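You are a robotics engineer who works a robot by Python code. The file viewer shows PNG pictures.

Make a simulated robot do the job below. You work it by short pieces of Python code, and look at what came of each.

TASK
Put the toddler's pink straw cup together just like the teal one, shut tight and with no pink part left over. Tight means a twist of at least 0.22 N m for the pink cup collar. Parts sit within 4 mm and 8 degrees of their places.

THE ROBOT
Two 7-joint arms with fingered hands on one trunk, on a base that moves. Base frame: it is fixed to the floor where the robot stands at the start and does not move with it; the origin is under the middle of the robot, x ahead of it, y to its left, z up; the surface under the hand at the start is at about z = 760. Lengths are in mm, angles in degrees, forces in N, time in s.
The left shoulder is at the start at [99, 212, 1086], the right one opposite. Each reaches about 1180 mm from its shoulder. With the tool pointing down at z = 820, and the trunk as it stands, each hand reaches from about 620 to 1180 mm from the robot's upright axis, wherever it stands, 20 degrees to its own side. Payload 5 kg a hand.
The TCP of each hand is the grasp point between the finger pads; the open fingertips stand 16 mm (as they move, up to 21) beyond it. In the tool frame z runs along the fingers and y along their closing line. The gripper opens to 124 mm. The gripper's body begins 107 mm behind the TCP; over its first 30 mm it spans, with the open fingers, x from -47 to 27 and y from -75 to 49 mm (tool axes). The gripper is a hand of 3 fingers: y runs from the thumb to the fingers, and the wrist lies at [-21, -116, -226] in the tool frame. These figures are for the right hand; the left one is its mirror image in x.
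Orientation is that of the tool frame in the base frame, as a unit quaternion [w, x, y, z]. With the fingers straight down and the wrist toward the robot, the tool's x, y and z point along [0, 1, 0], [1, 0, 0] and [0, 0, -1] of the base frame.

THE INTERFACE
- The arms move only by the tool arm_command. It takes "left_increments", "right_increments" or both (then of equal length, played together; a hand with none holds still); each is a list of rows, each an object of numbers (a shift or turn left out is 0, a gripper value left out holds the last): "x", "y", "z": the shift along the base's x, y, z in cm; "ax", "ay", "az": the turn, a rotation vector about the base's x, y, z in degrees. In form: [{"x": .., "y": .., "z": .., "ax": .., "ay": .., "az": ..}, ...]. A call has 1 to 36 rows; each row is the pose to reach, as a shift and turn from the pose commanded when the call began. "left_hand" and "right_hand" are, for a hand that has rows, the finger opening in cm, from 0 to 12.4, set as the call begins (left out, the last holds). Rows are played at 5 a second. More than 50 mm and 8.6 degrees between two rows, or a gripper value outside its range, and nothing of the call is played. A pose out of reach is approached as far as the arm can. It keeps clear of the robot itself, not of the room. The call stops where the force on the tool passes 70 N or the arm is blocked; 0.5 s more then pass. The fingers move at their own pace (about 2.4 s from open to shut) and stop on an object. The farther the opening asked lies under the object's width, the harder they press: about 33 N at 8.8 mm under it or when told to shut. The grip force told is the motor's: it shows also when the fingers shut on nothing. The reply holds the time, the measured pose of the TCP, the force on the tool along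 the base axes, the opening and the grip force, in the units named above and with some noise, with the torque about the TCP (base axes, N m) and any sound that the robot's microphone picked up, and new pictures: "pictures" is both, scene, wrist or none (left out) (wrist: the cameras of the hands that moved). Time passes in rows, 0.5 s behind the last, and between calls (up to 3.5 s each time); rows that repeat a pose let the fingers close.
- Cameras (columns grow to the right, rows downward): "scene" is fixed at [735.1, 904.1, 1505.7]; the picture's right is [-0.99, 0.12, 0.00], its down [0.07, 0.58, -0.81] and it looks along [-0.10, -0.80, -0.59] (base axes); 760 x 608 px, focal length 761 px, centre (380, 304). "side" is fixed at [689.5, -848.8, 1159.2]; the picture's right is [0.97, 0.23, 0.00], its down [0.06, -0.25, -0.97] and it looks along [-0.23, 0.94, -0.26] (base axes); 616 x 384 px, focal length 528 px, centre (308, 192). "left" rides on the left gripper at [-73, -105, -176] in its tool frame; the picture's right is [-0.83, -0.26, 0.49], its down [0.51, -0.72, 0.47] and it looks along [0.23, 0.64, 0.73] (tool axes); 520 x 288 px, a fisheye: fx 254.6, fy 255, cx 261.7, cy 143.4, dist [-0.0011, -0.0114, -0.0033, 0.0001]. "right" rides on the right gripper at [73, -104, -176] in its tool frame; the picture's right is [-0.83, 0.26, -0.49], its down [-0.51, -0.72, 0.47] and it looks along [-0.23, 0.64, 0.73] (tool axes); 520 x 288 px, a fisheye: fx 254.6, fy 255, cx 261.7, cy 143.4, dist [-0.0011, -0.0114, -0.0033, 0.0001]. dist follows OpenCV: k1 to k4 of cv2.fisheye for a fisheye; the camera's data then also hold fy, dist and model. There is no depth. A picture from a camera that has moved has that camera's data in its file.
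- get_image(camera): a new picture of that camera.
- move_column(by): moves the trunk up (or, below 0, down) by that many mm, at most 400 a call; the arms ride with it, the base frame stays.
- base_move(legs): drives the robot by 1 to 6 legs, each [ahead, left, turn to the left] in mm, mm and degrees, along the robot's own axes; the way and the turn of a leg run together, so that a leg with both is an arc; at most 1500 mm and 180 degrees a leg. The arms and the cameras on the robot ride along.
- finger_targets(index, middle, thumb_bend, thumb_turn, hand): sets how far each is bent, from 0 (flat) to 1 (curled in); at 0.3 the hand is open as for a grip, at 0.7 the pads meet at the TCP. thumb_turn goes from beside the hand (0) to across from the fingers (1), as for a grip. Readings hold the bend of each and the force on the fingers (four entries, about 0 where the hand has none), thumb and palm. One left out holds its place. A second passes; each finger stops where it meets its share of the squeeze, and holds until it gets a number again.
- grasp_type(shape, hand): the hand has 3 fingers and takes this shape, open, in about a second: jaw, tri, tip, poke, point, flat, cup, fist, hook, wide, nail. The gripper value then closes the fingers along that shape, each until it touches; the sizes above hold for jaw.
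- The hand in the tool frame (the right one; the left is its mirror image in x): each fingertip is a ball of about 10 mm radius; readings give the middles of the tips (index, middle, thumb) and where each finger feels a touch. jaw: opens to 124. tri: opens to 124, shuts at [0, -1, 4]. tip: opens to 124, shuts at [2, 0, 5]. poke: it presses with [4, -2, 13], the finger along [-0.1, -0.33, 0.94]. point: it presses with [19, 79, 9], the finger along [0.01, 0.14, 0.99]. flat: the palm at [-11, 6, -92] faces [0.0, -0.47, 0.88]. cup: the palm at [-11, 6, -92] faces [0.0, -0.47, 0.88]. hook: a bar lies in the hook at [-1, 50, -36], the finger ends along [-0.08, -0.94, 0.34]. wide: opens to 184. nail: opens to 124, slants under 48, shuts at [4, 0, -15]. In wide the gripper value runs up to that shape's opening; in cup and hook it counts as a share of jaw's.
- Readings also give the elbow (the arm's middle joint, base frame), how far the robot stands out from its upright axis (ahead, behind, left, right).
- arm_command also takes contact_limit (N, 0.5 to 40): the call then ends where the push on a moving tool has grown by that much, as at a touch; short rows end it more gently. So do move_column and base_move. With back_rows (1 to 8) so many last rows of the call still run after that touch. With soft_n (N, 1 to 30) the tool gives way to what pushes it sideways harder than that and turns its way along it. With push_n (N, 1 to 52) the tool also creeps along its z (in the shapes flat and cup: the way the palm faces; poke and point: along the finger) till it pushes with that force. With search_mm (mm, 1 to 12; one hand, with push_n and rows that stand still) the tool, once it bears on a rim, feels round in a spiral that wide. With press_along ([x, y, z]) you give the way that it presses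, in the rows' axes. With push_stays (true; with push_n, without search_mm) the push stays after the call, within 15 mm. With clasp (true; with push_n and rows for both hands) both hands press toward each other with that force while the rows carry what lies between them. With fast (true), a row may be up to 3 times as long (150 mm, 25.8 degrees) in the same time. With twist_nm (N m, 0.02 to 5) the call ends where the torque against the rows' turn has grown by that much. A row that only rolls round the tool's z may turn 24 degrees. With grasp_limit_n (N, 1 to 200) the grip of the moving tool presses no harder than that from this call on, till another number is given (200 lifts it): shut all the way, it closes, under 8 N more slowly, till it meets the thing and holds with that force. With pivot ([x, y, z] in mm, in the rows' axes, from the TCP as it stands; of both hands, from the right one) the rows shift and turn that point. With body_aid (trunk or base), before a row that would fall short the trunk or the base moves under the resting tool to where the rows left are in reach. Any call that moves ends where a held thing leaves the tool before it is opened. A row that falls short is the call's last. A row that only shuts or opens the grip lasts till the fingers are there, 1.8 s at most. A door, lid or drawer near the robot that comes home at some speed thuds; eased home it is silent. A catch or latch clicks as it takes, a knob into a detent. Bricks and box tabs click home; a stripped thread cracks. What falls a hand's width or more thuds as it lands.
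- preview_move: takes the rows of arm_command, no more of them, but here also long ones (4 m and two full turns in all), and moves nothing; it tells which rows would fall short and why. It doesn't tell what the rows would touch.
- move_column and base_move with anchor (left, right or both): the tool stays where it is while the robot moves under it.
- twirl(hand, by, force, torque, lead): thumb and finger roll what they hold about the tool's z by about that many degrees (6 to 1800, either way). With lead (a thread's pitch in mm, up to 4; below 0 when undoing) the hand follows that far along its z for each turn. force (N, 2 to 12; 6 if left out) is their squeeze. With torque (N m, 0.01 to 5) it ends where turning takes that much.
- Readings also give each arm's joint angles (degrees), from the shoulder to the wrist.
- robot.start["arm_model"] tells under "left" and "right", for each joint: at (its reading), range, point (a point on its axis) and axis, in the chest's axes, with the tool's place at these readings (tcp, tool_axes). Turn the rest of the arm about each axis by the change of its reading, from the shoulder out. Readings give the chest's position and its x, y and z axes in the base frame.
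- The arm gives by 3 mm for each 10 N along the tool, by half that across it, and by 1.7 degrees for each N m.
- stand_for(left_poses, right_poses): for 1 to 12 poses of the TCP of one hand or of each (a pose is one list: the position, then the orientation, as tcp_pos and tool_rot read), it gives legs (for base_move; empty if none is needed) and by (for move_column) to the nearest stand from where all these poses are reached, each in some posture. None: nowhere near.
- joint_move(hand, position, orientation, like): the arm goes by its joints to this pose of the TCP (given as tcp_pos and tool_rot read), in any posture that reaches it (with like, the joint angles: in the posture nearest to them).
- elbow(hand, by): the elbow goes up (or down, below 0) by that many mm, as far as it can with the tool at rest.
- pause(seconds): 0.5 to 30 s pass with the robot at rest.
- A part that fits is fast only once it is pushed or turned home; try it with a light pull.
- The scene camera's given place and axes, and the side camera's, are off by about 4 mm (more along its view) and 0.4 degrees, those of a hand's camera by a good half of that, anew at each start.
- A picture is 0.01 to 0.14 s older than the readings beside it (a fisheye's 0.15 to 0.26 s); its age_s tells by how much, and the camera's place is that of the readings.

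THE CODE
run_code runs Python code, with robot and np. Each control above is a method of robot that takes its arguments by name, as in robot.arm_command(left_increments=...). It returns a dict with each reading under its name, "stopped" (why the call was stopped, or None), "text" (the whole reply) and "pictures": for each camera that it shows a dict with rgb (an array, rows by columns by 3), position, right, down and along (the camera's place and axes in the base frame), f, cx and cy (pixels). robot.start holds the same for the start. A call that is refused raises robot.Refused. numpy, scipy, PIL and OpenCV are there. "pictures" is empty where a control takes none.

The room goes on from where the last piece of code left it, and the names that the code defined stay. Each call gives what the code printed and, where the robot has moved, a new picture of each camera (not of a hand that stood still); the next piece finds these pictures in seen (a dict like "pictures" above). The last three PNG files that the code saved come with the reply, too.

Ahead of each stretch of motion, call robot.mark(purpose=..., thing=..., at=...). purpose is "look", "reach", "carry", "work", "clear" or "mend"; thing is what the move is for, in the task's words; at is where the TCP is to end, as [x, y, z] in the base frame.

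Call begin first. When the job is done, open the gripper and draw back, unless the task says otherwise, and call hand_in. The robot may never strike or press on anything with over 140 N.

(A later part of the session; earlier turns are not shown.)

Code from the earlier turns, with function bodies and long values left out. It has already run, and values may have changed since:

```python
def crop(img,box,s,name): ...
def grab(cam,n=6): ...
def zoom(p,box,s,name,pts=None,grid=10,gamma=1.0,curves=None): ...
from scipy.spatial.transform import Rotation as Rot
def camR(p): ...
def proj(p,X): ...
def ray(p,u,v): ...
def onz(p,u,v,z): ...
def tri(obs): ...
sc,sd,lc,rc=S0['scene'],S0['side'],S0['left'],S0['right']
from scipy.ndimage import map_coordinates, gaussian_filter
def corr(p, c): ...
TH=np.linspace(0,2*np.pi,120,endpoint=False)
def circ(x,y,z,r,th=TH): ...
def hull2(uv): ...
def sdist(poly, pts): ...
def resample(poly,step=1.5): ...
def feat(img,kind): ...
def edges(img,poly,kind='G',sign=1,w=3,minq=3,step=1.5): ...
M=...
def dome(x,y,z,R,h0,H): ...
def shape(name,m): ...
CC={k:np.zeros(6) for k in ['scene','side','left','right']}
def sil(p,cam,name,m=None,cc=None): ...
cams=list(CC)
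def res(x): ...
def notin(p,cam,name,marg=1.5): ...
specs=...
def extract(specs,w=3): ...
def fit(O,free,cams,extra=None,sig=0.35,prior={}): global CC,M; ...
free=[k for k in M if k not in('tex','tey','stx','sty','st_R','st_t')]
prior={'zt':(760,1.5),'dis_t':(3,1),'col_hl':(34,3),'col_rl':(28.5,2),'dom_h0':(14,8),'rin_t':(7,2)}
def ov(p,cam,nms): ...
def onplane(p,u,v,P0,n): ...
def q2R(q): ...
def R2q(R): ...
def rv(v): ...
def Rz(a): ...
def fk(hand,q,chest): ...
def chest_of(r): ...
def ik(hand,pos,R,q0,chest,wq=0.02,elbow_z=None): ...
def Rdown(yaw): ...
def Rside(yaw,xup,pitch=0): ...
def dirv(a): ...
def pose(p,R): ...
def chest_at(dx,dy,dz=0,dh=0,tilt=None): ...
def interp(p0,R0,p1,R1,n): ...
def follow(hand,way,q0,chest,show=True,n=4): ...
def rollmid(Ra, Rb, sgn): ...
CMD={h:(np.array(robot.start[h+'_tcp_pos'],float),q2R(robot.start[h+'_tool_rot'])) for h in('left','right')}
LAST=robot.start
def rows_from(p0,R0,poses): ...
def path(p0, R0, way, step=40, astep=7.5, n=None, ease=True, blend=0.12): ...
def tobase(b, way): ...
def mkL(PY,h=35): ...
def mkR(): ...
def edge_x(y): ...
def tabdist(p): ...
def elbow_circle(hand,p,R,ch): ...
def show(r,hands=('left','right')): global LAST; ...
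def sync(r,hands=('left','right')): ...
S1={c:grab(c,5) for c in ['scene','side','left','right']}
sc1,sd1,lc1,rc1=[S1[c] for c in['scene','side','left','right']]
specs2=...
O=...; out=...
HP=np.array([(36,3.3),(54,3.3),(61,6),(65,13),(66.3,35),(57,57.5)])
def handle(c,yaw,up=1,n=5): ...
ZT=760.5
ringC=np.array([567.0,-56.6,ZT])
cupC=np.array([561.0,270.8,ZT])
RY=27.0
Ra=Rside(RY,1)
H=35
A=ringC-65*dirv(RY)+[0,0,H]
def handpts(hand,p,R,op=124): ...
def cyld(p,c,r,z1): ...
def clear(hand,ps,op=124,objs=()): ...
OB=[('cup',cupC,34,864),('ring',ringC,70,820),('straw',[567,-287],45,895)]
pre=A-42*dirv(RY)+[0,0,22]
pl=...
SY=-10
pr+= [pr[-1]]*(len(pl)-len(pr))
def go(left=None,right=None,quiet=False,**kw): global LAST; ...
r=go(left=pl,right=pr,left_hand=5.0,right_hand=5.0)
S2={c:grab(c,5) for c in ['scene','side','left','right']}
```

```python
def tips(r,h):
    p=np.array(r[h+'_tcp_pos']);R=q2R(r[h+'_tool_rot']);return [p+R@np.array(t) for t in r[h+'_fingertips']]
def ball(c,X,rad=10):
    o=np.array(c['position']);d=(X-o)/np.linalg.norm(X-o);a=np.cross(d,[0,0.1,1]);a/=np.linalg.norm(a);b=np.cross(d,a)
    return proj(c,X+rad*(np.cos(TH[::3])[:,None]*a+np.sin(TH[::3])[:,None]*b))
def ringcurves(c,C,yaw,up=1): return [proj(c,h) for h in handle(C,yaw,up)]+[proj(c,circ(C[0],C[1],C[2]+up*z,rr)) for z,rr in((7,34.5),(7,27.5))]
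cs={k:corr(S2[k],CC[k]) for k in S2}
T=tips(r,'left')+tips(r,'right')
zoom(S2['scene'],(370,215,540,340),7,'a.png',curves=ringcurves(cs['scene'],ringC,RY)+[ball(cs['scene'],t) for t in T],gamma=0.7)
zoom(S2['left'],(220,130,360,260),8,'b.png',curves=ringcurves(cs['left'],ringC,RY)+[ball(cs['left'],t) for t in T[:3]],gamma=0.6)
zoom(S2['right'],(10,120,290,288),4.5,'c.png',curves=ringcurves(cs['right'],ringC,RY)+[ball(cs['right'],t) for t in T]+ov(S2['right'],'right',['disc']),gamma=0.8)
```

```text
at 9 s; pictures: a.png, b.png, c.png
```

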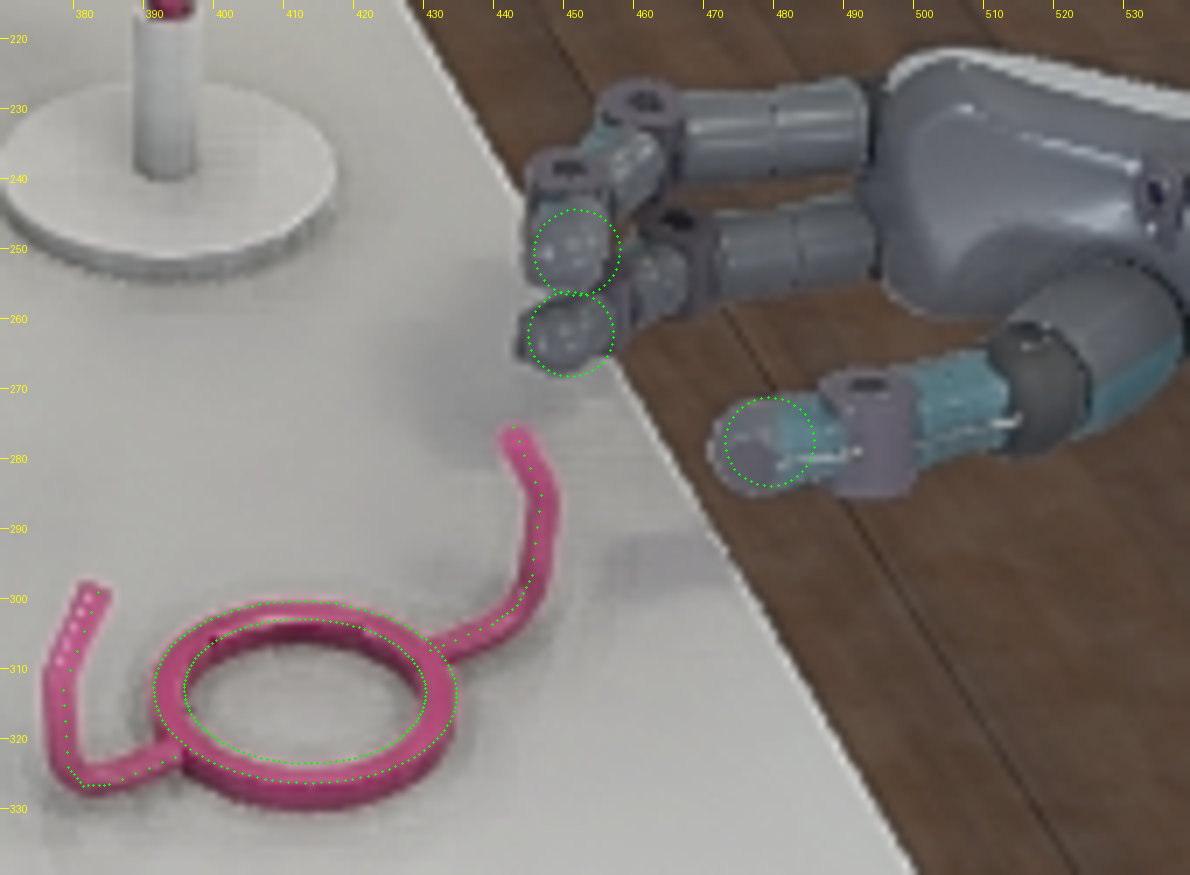

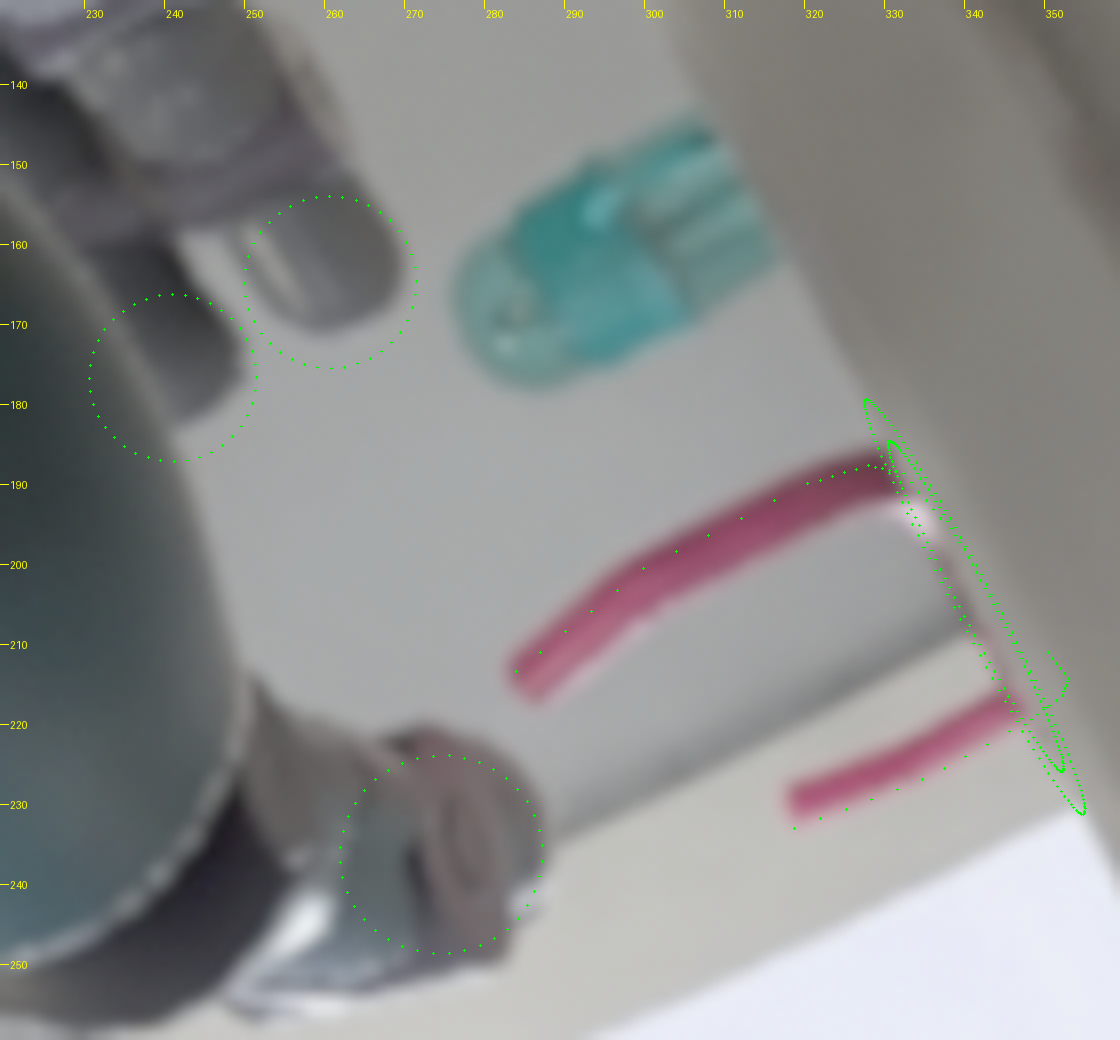

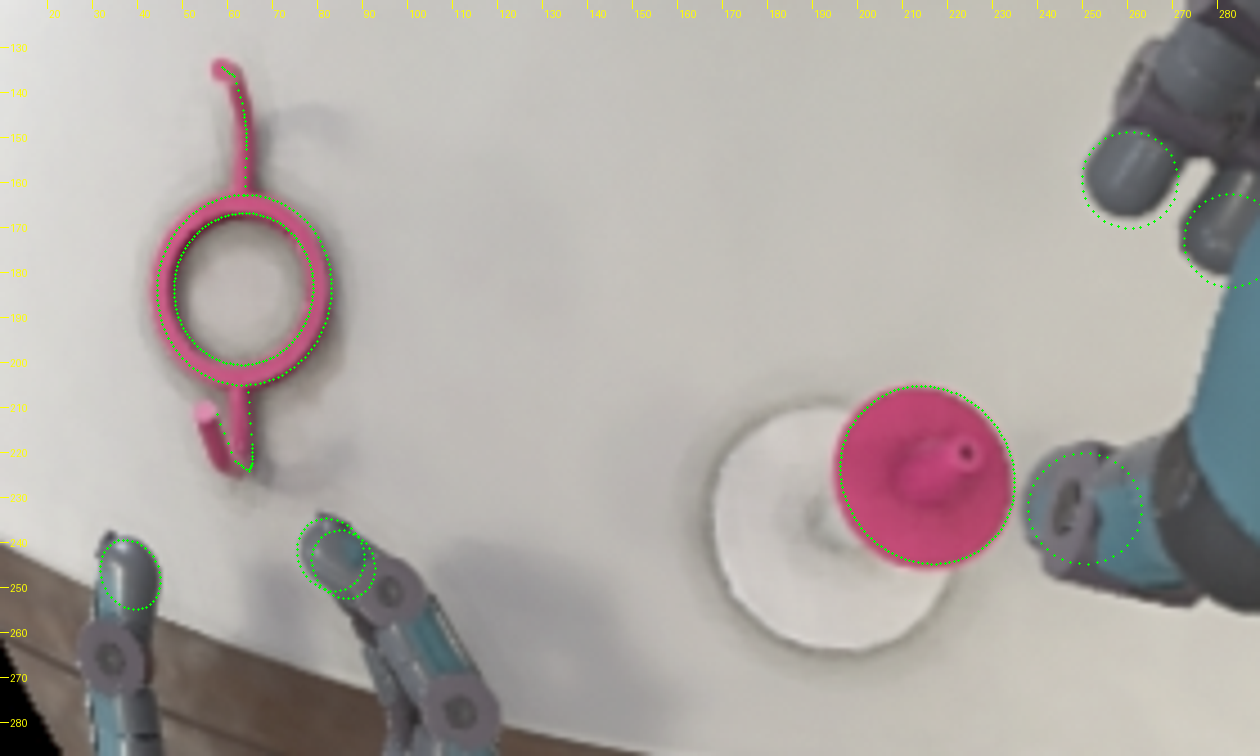

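```python
def centreline(p,uv,w=6,kind='pink',minamp=15):
    F=feat(p['rgb'],kind);out=[];t=np.arange(-w,w+.01,0.25)
    for i in range(1,len(uv)-1):
        e=uv[i+1]-uv[i-1]
        if np.linalg.norm(e)<0.8: continue
        e/=np.linalg.norm(e);n=np.array([-e[1],e[0]]);pts=uv[i]+t[:,None]*n
        if pts.min()<1 or pts[:,0].max()>F.shape[1]-2 or pts[:,1].max()>F.shape[0]-2: continue
        v=map_coordinates(F,[pts[:,1],pts[:,0]],order=1);bg=max(v[0],v[-1]);amp=v.max()-bg
        if amp<minamp or abs(v[0]-v[-1])>0.35*amp: continue
        m=np.clip((v-bg)/amp,0.15,0.6)-0.15
        out.append(uv[i]+n*(m@t)/m.sum())
    return np.array(out).reshape(-1,2)
def pdist(poly,pts):
    a=poly[:-1];e=poly[1:]-a;L2=(e*e).sum(1)+1e-9
    d=pts[:,None]-a[None];t=np.clip((d*e).sum(2)/L2,0,1);r=d-t[...,None]*e;D=np.linalg.norm(r,axis=2);i=D.argmin(1);k=np.arange(len(pts))
    return D[k,i]*np.sign(e[i,0]*r[k,i,1]-e[i,1]*r[k,i,0])
M.update(ryaw=25.3,h_r1=65,h_r2=66.3,h_z2=35,h_r3=57,h_z0=3.3)
def hp(m): return np.array([(36,m['h_z0']),(54,m['h_z0']),(m['h_r1']-4,m['h_z0']+2.7),(m['h_r1'],13),(m['h_r2'],m['h_z2']),(m['h_r3'],57.5)])
def hmodel(m,n=5):
    global HP
    HP=hp(m);return handle([m['rinx'],m['riny'],m['zt']],m['ryaw'],1,n)
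HO=[]
for p,cam,sel in[(sc1,'scene',(0,1)),(sd1,'side',(0,)),(S2['left'],'left',(0,1)),(S2['right'],'right',(0,)),(rc,'right',(0,))]:
    for k in sel:
        uv=proj(corr(p,CC[cam]),hmodel(M)[k])
        if cam=='left': uv=uv[16:]
        if p is rc: uv=uv[:6]
        e=centreline(p,uv,w=7 if cam=='left' else 5);HO.append((p,cam,k,e));print(cam,k,len(e))
PO=[(S2['right'],'right',1,(55.0,210.7)),(S2['right'],'right',0,(58.2,134.8))]
def extra(m,cc):
    h=hmodel(m,1);r=[pdist(proj(corr(p,cc[cam]),hmodel(m,3)[k]),e)/0.35/np.sqrt(max(1,len(e)/5)) for p,cam,k,e in HO if len(e)]
    r+=[(proj(corr(p,cc[cam]),h[k][-1])[0]-uv)/0.8 for p,cam,k,uv in PO]
    return np.concatenate(r)
rc2=S2['right']
specs3=[s for s in specs2 if not(s[1]=='scene' and s[2] in('ring','ringin'))]+[(sc1,'scene','ring','G',1,lambda e:~((e[:,0]<397)&(e[:,1]>317))&~((e[:,0]>428)&(e[:,1]<313))),(sc1,'scene','ringin','G',-1,lambda e:e[:,1]>317),
(rc2,'right','ring','G',1,lambda e:np.abs(e[:,0]-63)>5),(rc2,'right','disc','G',1,None),(rc2,'right','collar','G',1,lambda e:e[:,0]>18)]
free3=free+['ryaw','h_r1','h_r2','h_z2','h_r3']
prior.update(rin_t=(7,0.7),cup_hs=(73.5,1),col_rl=(26,1),col_hl=(31,1))
for it in range(2):
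    O=extract(specs3,w=2.5);out=fit(O,free3,cams,extra=extra,prior=prior)
print(out);print(CC)
print([(cam,k,float(np.round(pdist(proj(corr(p,CC[cam]),hmodel(M)[k]),e).mean(),2))) for p,cam,k,e in HO if len(e)])
cs={k:corr(S2[k],CC[k]) for k in S2};ringC=np.array([M['rinx'],M['riny'],M['zt']]);hmodel(M)
zoom(S2['side'],(190,235,400,325),6,'a.png',curves=ringcurves(cs['side'],ringC,M['ryaw'])+[ball(cs['side'],t) for t in T[:3]]+[proj(cs['side'],[np.array(r['left_tcp_pos'])+q2R(r['left_tool_rot'])@np.array([x,y,z]) for z in range(-120,0,4)]) for x,y in((-30,62),)],gamma=0.6)
zoom(S2['right'],(30,120,110,260),7,'c.png',curves=ringcurves(cs['right'],ringC,M['ryaw']),gamma=0.8)
```

```text
scene 0 23
scene 1 23
side 0 24
left 0 8
left 1 8
right 0 22
right 0 4
{'zt': (760.4, 0.9), 'cupx': (558.3, 0.9), 'cupy': (270.2, 0.7), 'cup_rb': (27.5, 0.2), 'cup_rs': (33.1, 0.2), 'cup_hs': (73.0, 0.8), 'cup_rn': (25.9, 0.3), 'cup_ht': (102.3, 0.5), 'colx': (845.7, 1.0), 'coly': (288.8, 0.9), 'col_R': (32.1, 0.2), 'col_H': (26.6, 0.5), 'col_rl': (25.7, 0.9), 'col_hl': (30.2, 0.6), 'col_rh': (11.5, 0.3), 'domx': (691.9, 1.0), 'domy': (358.6, 0.8), 'dom_R': (30.1, 0.2), 'dom_h0': (11.2, 1.9), 'dom_H': (41.2, 1.2), 'rinx': (564.1, 0.8), 'riny': (-54.9, 0.7), 'rin_ro': (35.5, 0.2), 'rin_ri': (27.8, 0.3), 'rin_t': (6.2, 0.3), 'dis_r': (26.2, 0.2), 'dis_z': (101.7, 0.5), 'dis_t': (2.5, 0.5), 'disx': (564.2, 0.8), 'disy': (-285.4, 0.9), 'ryaw': (24.8, 0.2), 'h_r1': (63.4, 0.4), 'h_r2': (65.3, 0.5), 'h_z2': (35.7, 1.5), 'h_r3': (55.4, 0.5)}
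{'scene': array([1.03, 2.62, 9.3 , 0.41, 0.16, 0.07]), 'side': array([ 2.32,  0.85,  9.58,  0.06, -0.03,  0.22]), 'left': array([ 1.86,  0.09,  0.56,  0.02,  0.02, -0.09]), 'right': array([-0.55,  2.13, -3.02,  0.09,  0.32, -0.05])}
[('scene', 0, 0.04), ('scene', 1, 0.06), ('side', 0, 0.04), ('left', 0, 0.2), ('left', 1, -0.07), ('right', 0, -0.29), ('right', 0, -0.29)]
at 9 s; pictures: a.png, c.png
```

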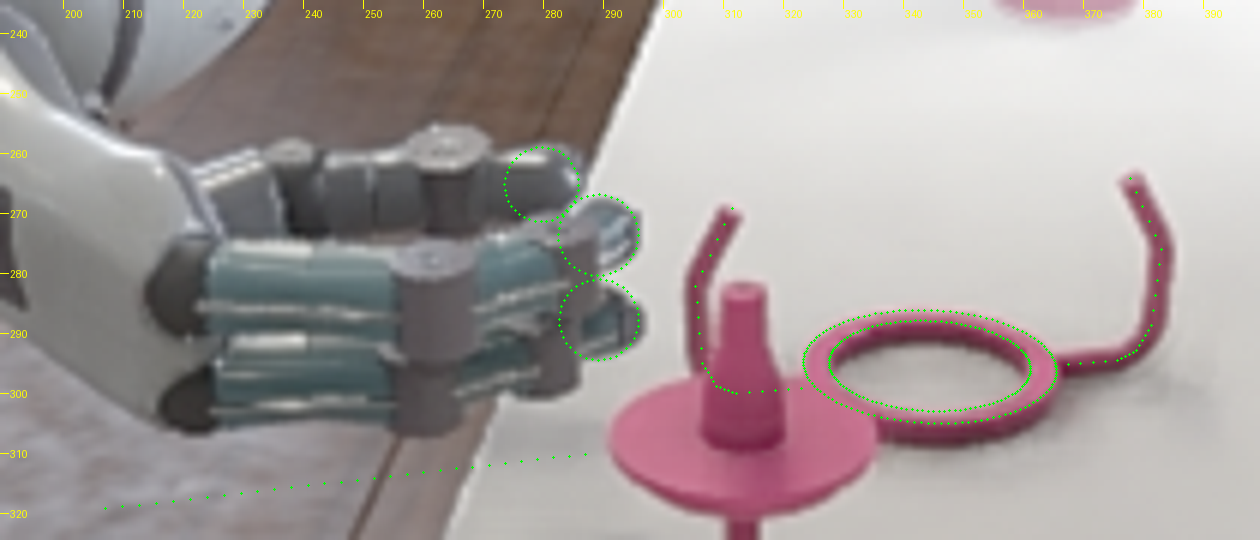

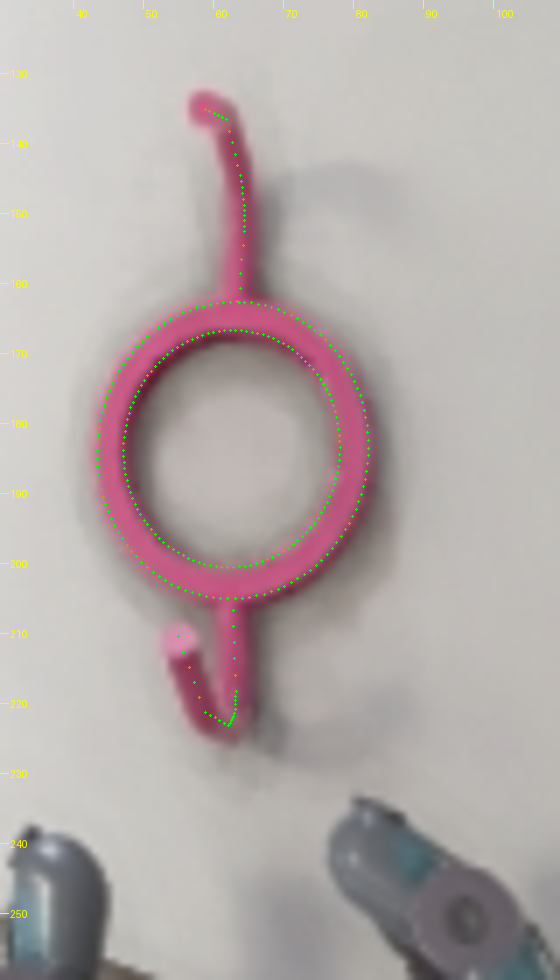

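```python
RY=24.8;Ra=Rside(RY,1);H=31;ZT=760.4
CMD['right']=(CMD['right'][0]+[0,1,2.5],CMD['right'][1])
CMD['left']=(CMD['left'][0]+[0,0.2,-0.5],CMD['left'][1])
A=np.array([564.4,-55.1,ZT])-67*dirv(RY)+[0,0,H];print(A)
robot.mark(purpose='reach',thing='pink handle ring',at=[float(v) for v in A])
pl=path(*CMD['left'],[(A-12*dirv(RY)+[0,0,3],Ra),(A,Ra)],step=14)
r=go(left=pl,left_hand=2.8)
S3={c:grab(c,4) for c in ['scene','side','left','right']}
cs={k:corr(S3[k],CC[k]) for k in S3};T=tips(r,'left')
zoom(S3['scene'],(370,235,510,340),8,'a.png',curves=ringcurves(cs['scene'],ringC,RY)+[ball(cs['scene'],t) for t in T],gamma=0.7)
zoom(S3['left'],(220,130,340,250),7,'b.png',curves=ringcurves(cs['left'],ringC,RY)+[ball(cs['left'],t) for t in T[:3]],gamma=0.6)
zoom(S3['right'],(20,150,120,270),8,'c.png',curves=[ball(cs['right'],t) for t in T],gamma=0.8)
```

```text
[503.58 -83.2  791.4 ]
left meas-cmd [-0.1  0.6 -1.2] [0.12 0.19 0.2 ]
stopped: None t 10.3
   left_tcp_pos: [503.5, -82.6, 790.2]
   left_tool_rot: [-0.154, 0.691, 0.152, 0.689]
   left_contact_force: [0.1, -0.1, -0.3]
   left_torque: [-0.02, 0.02, 0.0]
   left_width: 29.2
   left_grasp_force: 0.1
   left_shape: jaw
   left_bend: [0.62, 0.61, 0.61, 1.0]
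   left_finger forces: [0.0, 0.0, 0.0, 0.0, 0.0, 0.0]
   left_fingertips: [[-8.6, 22.8, 5.3], [14.9, 22.5, 5.3], [-0.1, -23.8, 3.2]]
   left_joint angles: [95.1, 0.6, -96.6, 100.6, -31.6, -83.2, 0.3]
   left_elbow: [259.2, 371.1, 834.3]
   left joints allow a turn about the tool's z of: [110.0, -130.0]
   robot x, y, heading: [-223.7, 127.4, 6.7]
   chest position: [-139.8, 139.4, 1097.0]
at 10 s; pictures: scene, left, side, a.png, b.png, c.png
```

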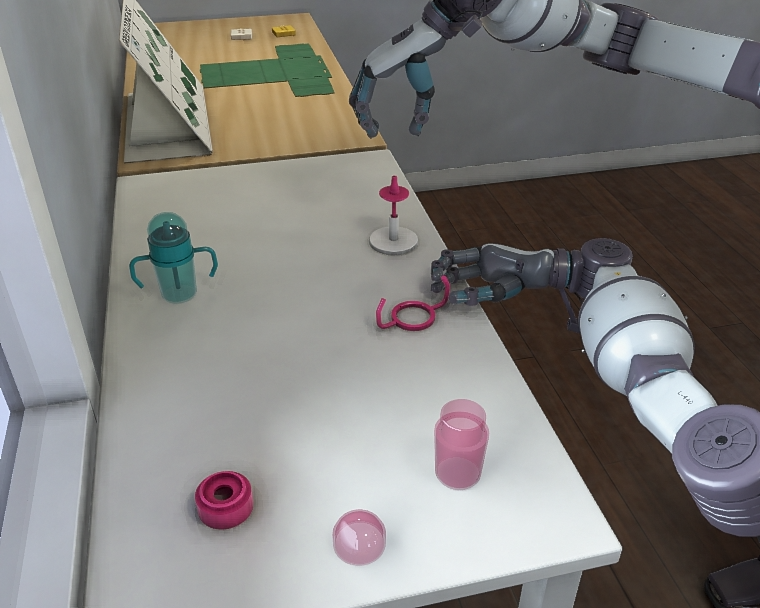

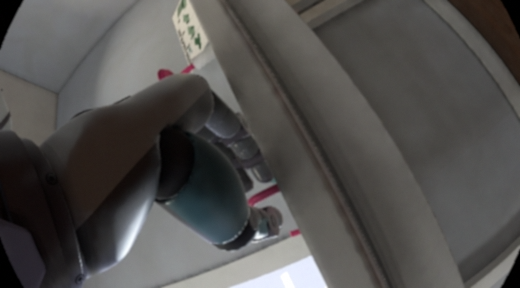

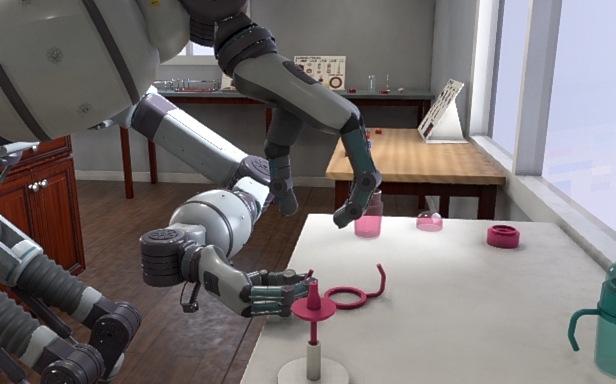

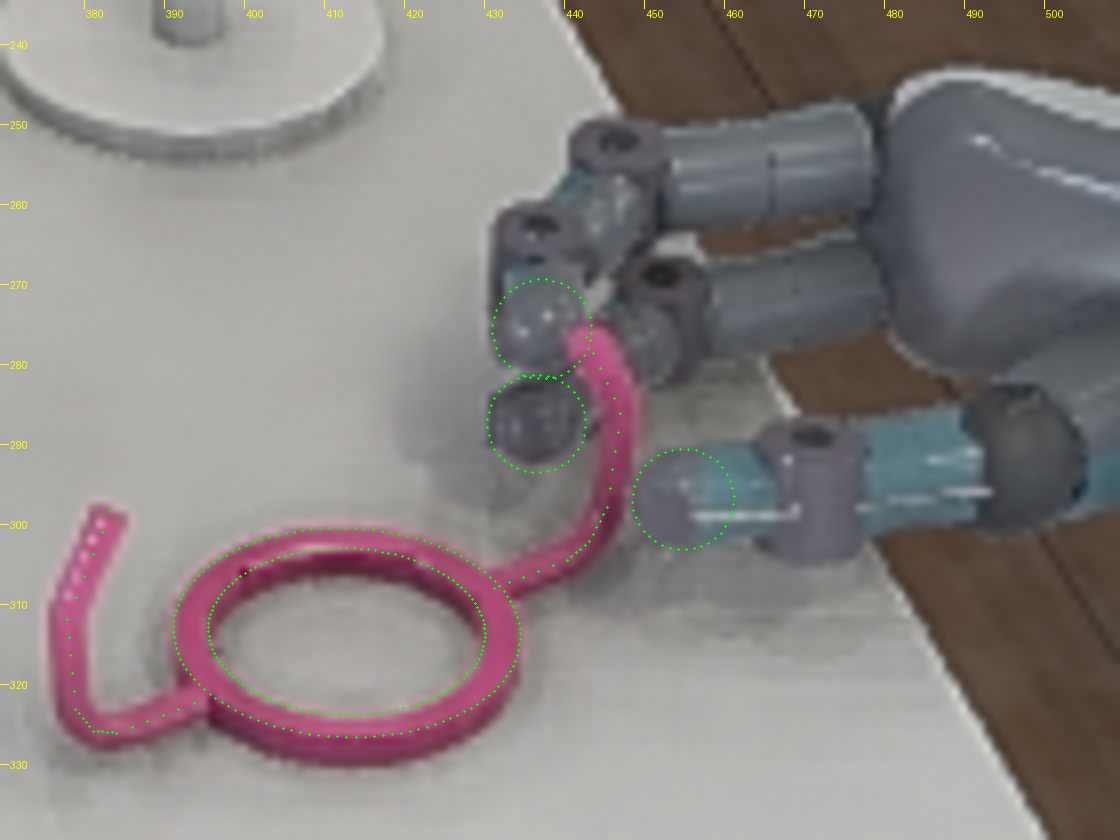

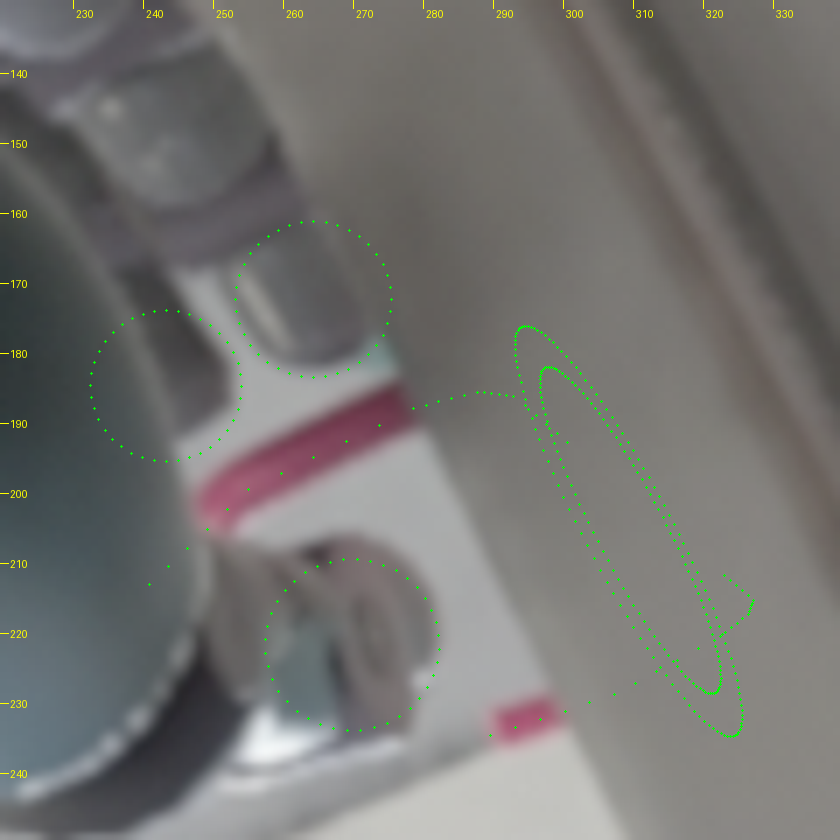

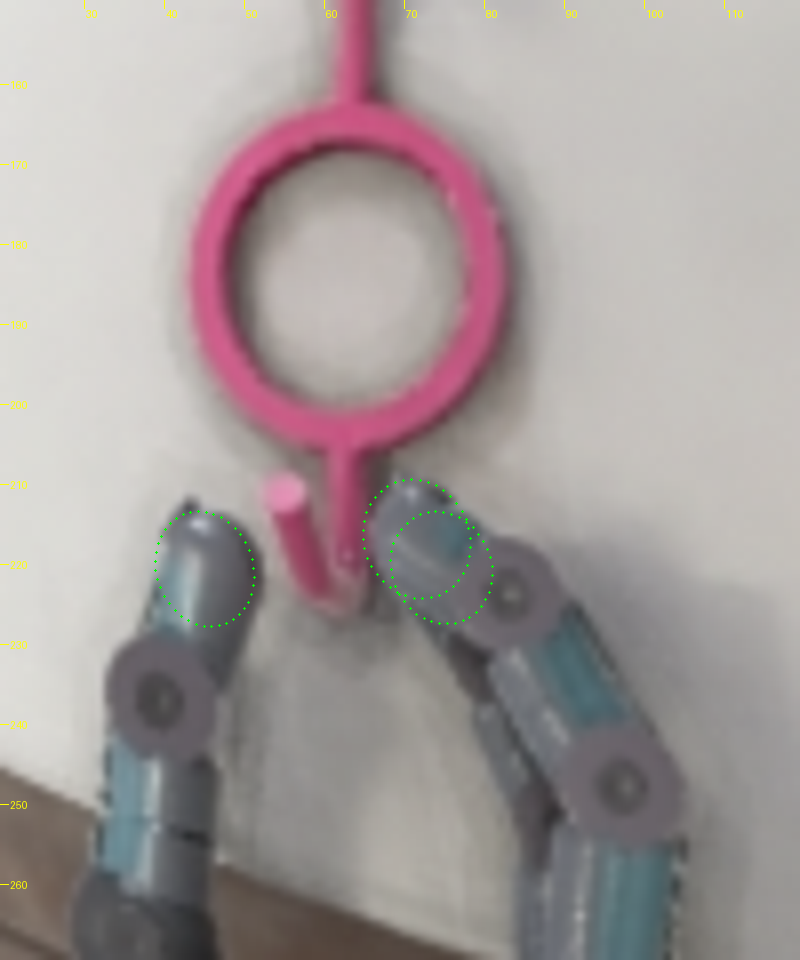

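```python
r=go(left=[CMD['left']]*3,left_hand=0.0,grasp_limit_n=16)
S4={c:grab(c,4) for c in ['scene','side','left','right']}
cs={k:corr(S4[k],CC[k]) for k in S4};T=tips(r,'left')
zoom(S4['scene'],(370,235,510,340),7,'a.png',curves=ringcurves(cs['scene'],ringC,RY),gamma=0.7)
zoom(S4['right'],(20,120,120,270),6,'c.png',curves=ringcurves(cs['right'],ringC,RY),gamma=0.8)
```

```text
left meas-cmd [ 0.   0.6 -0.9] [0.22 0.13 0.11]
stopped: None t 12.1
   left_tcp_pos: [503.6, -82.6, 790.5]
   left_tool_rot: [-0.154, 0.691, 0.151, 0.69]
   left_contact_force: [0.4, -0.1, -0.4]
   left_mean force: [-0.07, -0.01, 0.03]
   left_torque: [0.04, 0.02, 0.0]
   left_width: 5.7
   left_grasp_force: 15.7
   left_shape: jaw
   left_bend: [0.7, 0.7, 0.67, 1.0]
   left_finger forces: [7.3, 5.4, 0.1, 0.0, 12.4, 0.0]
   left_fingertips: [[-8.7, 8.9, 3.9], [16.6, 9.4, 5.2], [-0.5, -14.2, 2.2]]
   left_touch: [[-8.8, 1.9, 2.2], [16.1, 2.3, 4.4], [-0.2, -6.4, 1.2]]
   left_joint angles: [95.1, 0.6, -96.6, 100.6, -31.5, -83.2, 0.3]
   left_elbow: [260.1, 369.5, 838.8]
   left joints allow a turn about the tool's z of: [110.0, -130.0]
   robot x, y, heading: [-223.7, 127.4, 6.7]
   chest position: [-139.9, 139.4, 1097.0]
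at 12 s; pictures: scene, left, side, a.png, c.png
```

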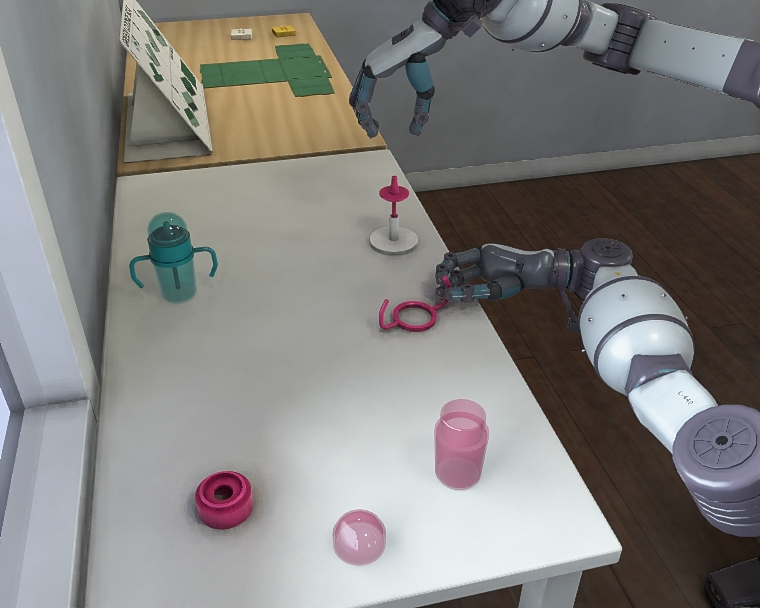

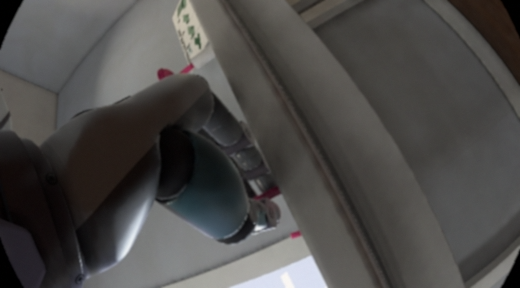

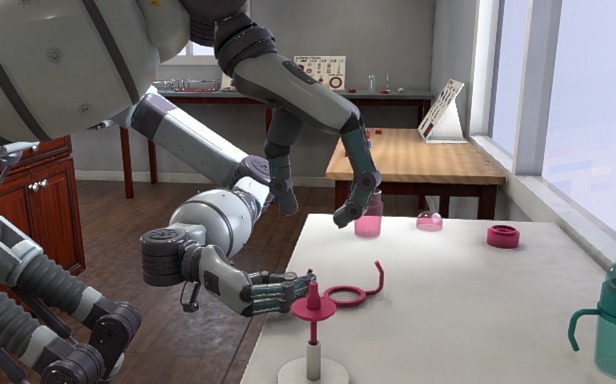

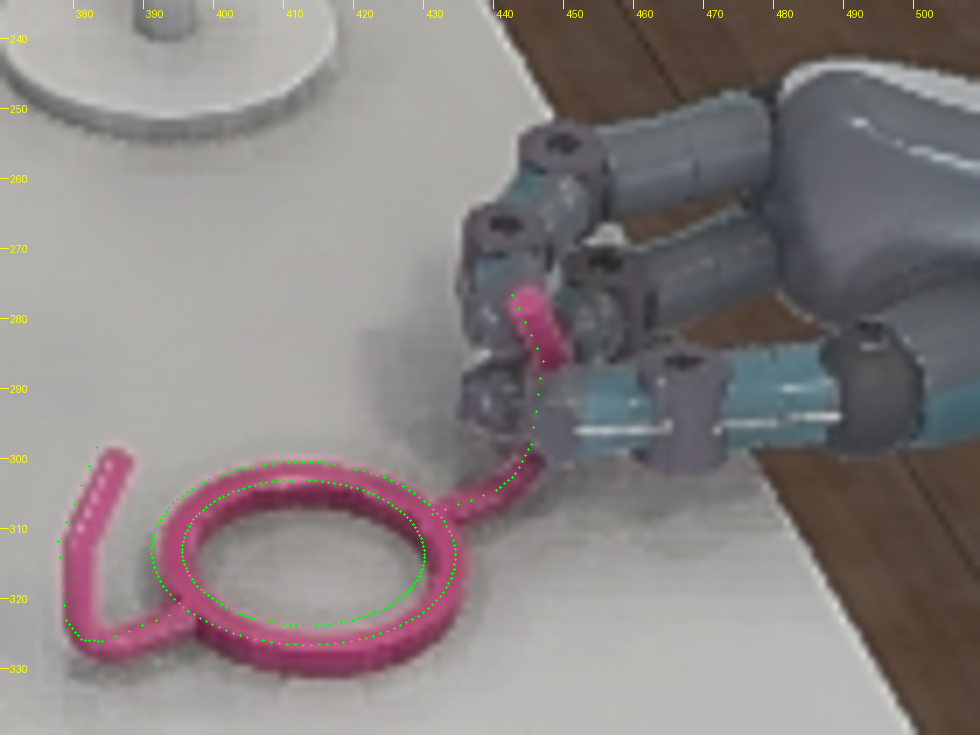

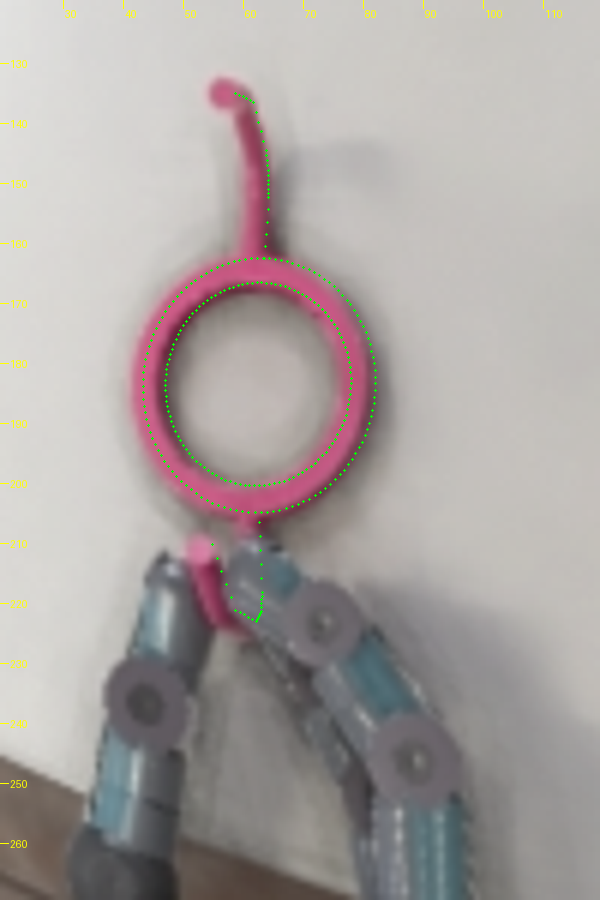

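```python
CMD['left']=(CMD['left'][0]+[0,0.5,-0.8],CMD['left'][1])
PY=-12;Rb=Rside(PY,0);Rm=rollmid(Ra,Rb,1)
cupC=np.array([M['cupx']+0.5,M['cupy'],ZT])
ring_t=np.array([-30,-2.3,66.])
def ringpts(p,R):
    C=p+R@ring_t;out=[]
    for s in(1,-1):
        for a,b in HP: out.append(C+R@np.array([b,0,s*a]))
    for t in TH[::10]: out.append(C+R@np.array([3,35*np.cos(t),35*np.sin(t)]))
    return out
Bov=cupC+[0,0,172]-Rb@ring_t;print(Bov)
Aup=CMD['left'][0]+[0,0,75]
Rq=interp(A,Ra,A,Rm,6)[0][1]
pl=path(*CMD['left'],[(A+[0,0,35],Ra),(A+[0,8,90],Rq),(np.array([515,85,950.]),Rm),(Bov+[0,-12,22],interp(A,Rm,A,Rb,8)[6][1]),(Bov,Rb)],step=25,astep=7.2,blend=0.06)
print(len(pl),clear('left',pl,10,[OB[0],OB[2]]))
print('ring-table',[round(min(q[2] for q in ringpts(*x))-ZT) for x in pl])
print('ring-cup',min(cyld(q,cupC,34,864) for x in pl for q in ringpts(*x)))
print('to right hand',min(np.linalg.norm(a-b)-ra-rb for l in pl for a,ra in handpts('left',*l) for b,rb in handpts('right',*CMD['right'])))
pv=robot.preview_move(left_increments=rows_from(*CMD['left'],pl));print(pv['text'])
if 'every row' in pv['text']:
    robot.mark(purpose='carry',thing='pink handle ring',at=[float(v) for v in Bov])
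    r=go(left=pl)
    S5={c:grab(c,5) for c in ['scene','side','left']}
```

```text
[494.68 286.2  902.4 ]
29 {'table': (16, 0, 3), 'cup': (28, 28, 1), 'straw': (100, 0, 4)}
ring-table [15, 37, 56, 72, 79, 82, 84, 87, 91, 95, 101, 107, 115, 122, 129, 133, 136, 135, 132, 129, 128, 126, 126, 126, 127, 127, 122, 117, 114]
ring-cup 24.04794363769432
to right hand 115.25767110405641
every row is in reach
left fingertips at the last pose, as now bent (base frame): [[499.0, 294.0, 912.0], [500.0, 294.0, 887.0], [494.0, 271.0, 903.0]]
left meas-cmd [   8.8 -351.2  -17.1] [158.7   17.82  -0.8 ]
  (synced)
stopped: stopped in row 7 (left hand): the held thing left the tool; the commanded pose is now the measured one t 13.8
   left_tcp_pos: [503.5, -65.0, 885.3]
   left_tool_rot: [-0.026, 0.696, 0.273, 0.663]
   left_contact_force: [-0.4, -0.3, 1.3]
   left_torque: [0.03, 0.03, 0.03]
   left_width: 0.3
   left_grasp_force: 8.2
   left_shape: jaw
   left_bend: [0.7, 0.71, 0.7, 1.0]
   left_finger forces: [0.0, 0.1, 0.0, 0.0, 0.0, 0.0]
   left_fingertips: [[-8.4, 7.0, 5.3], [15.9, 6.1, 5.0], [0.8, -10.1, 3.4]]
   left_joint angles: [95.1, 3.4, -88.2, 108.6, -34.5, -83.4, 10.8]
   left_elbow: [260.7, 394.8, 842.3]
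   left joints allow a turn about the tool's z of: [150.0, -120.0]
   robot x, y, heading: [-223.7, 127.3, 6.7]
   chest position: [-139.9, 137.1, 1098.9]
   stopped in row 7 (left hand): the held thing left the tool; the commanded pose is now the measured one
at 14 s; pictures: scene, left, side
```

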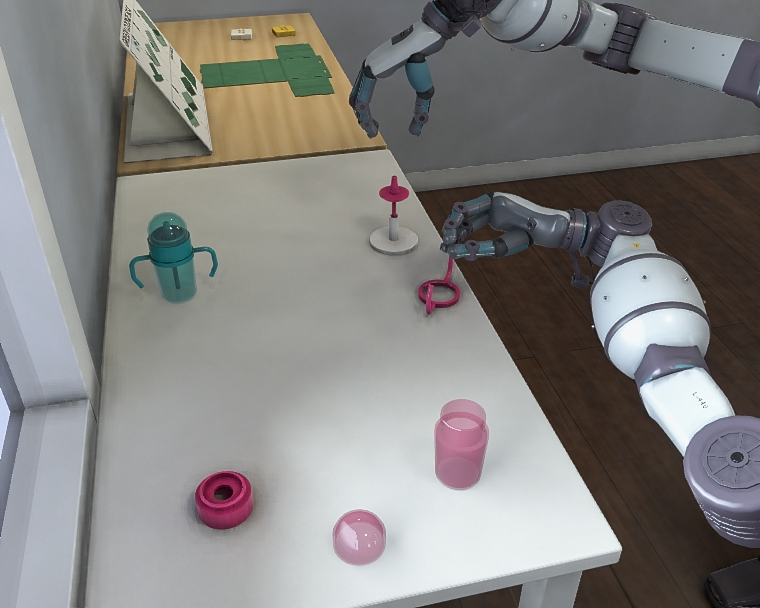

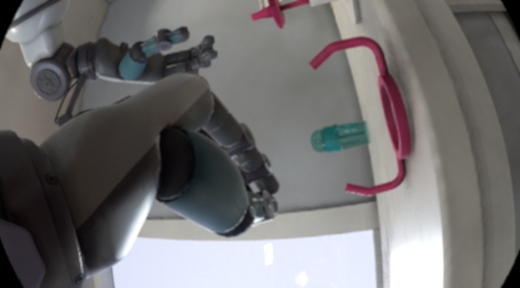

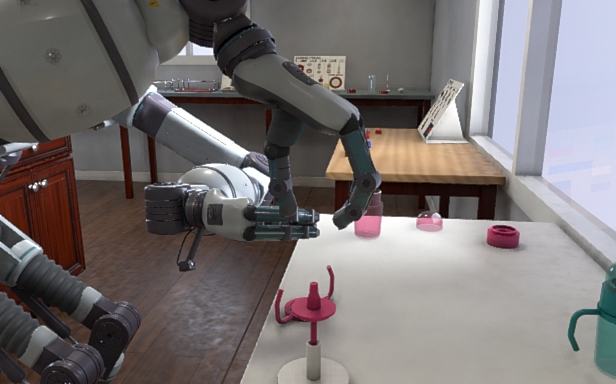

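```python
S5['right']=grab('right',5)
cs={k:corr(S5[k],CC[k]) for k in S5}
zoom(S5['scene'],(400,180,560,330),7,'a.png',gamma=0.7)
zoom(S5['right'],(20,140,260,288),5,'b.png',gamma=0.8)
zoom(S5['left'],(200,20,430,250),4.5,'c.png',gamma=0.6)
print(onz(cs['scene'],439,292,ZT+6))
```

```text
[ 511.77 -108.76  766.4 ]
at 14 s; pictures: a.png, b.png, c.png
```

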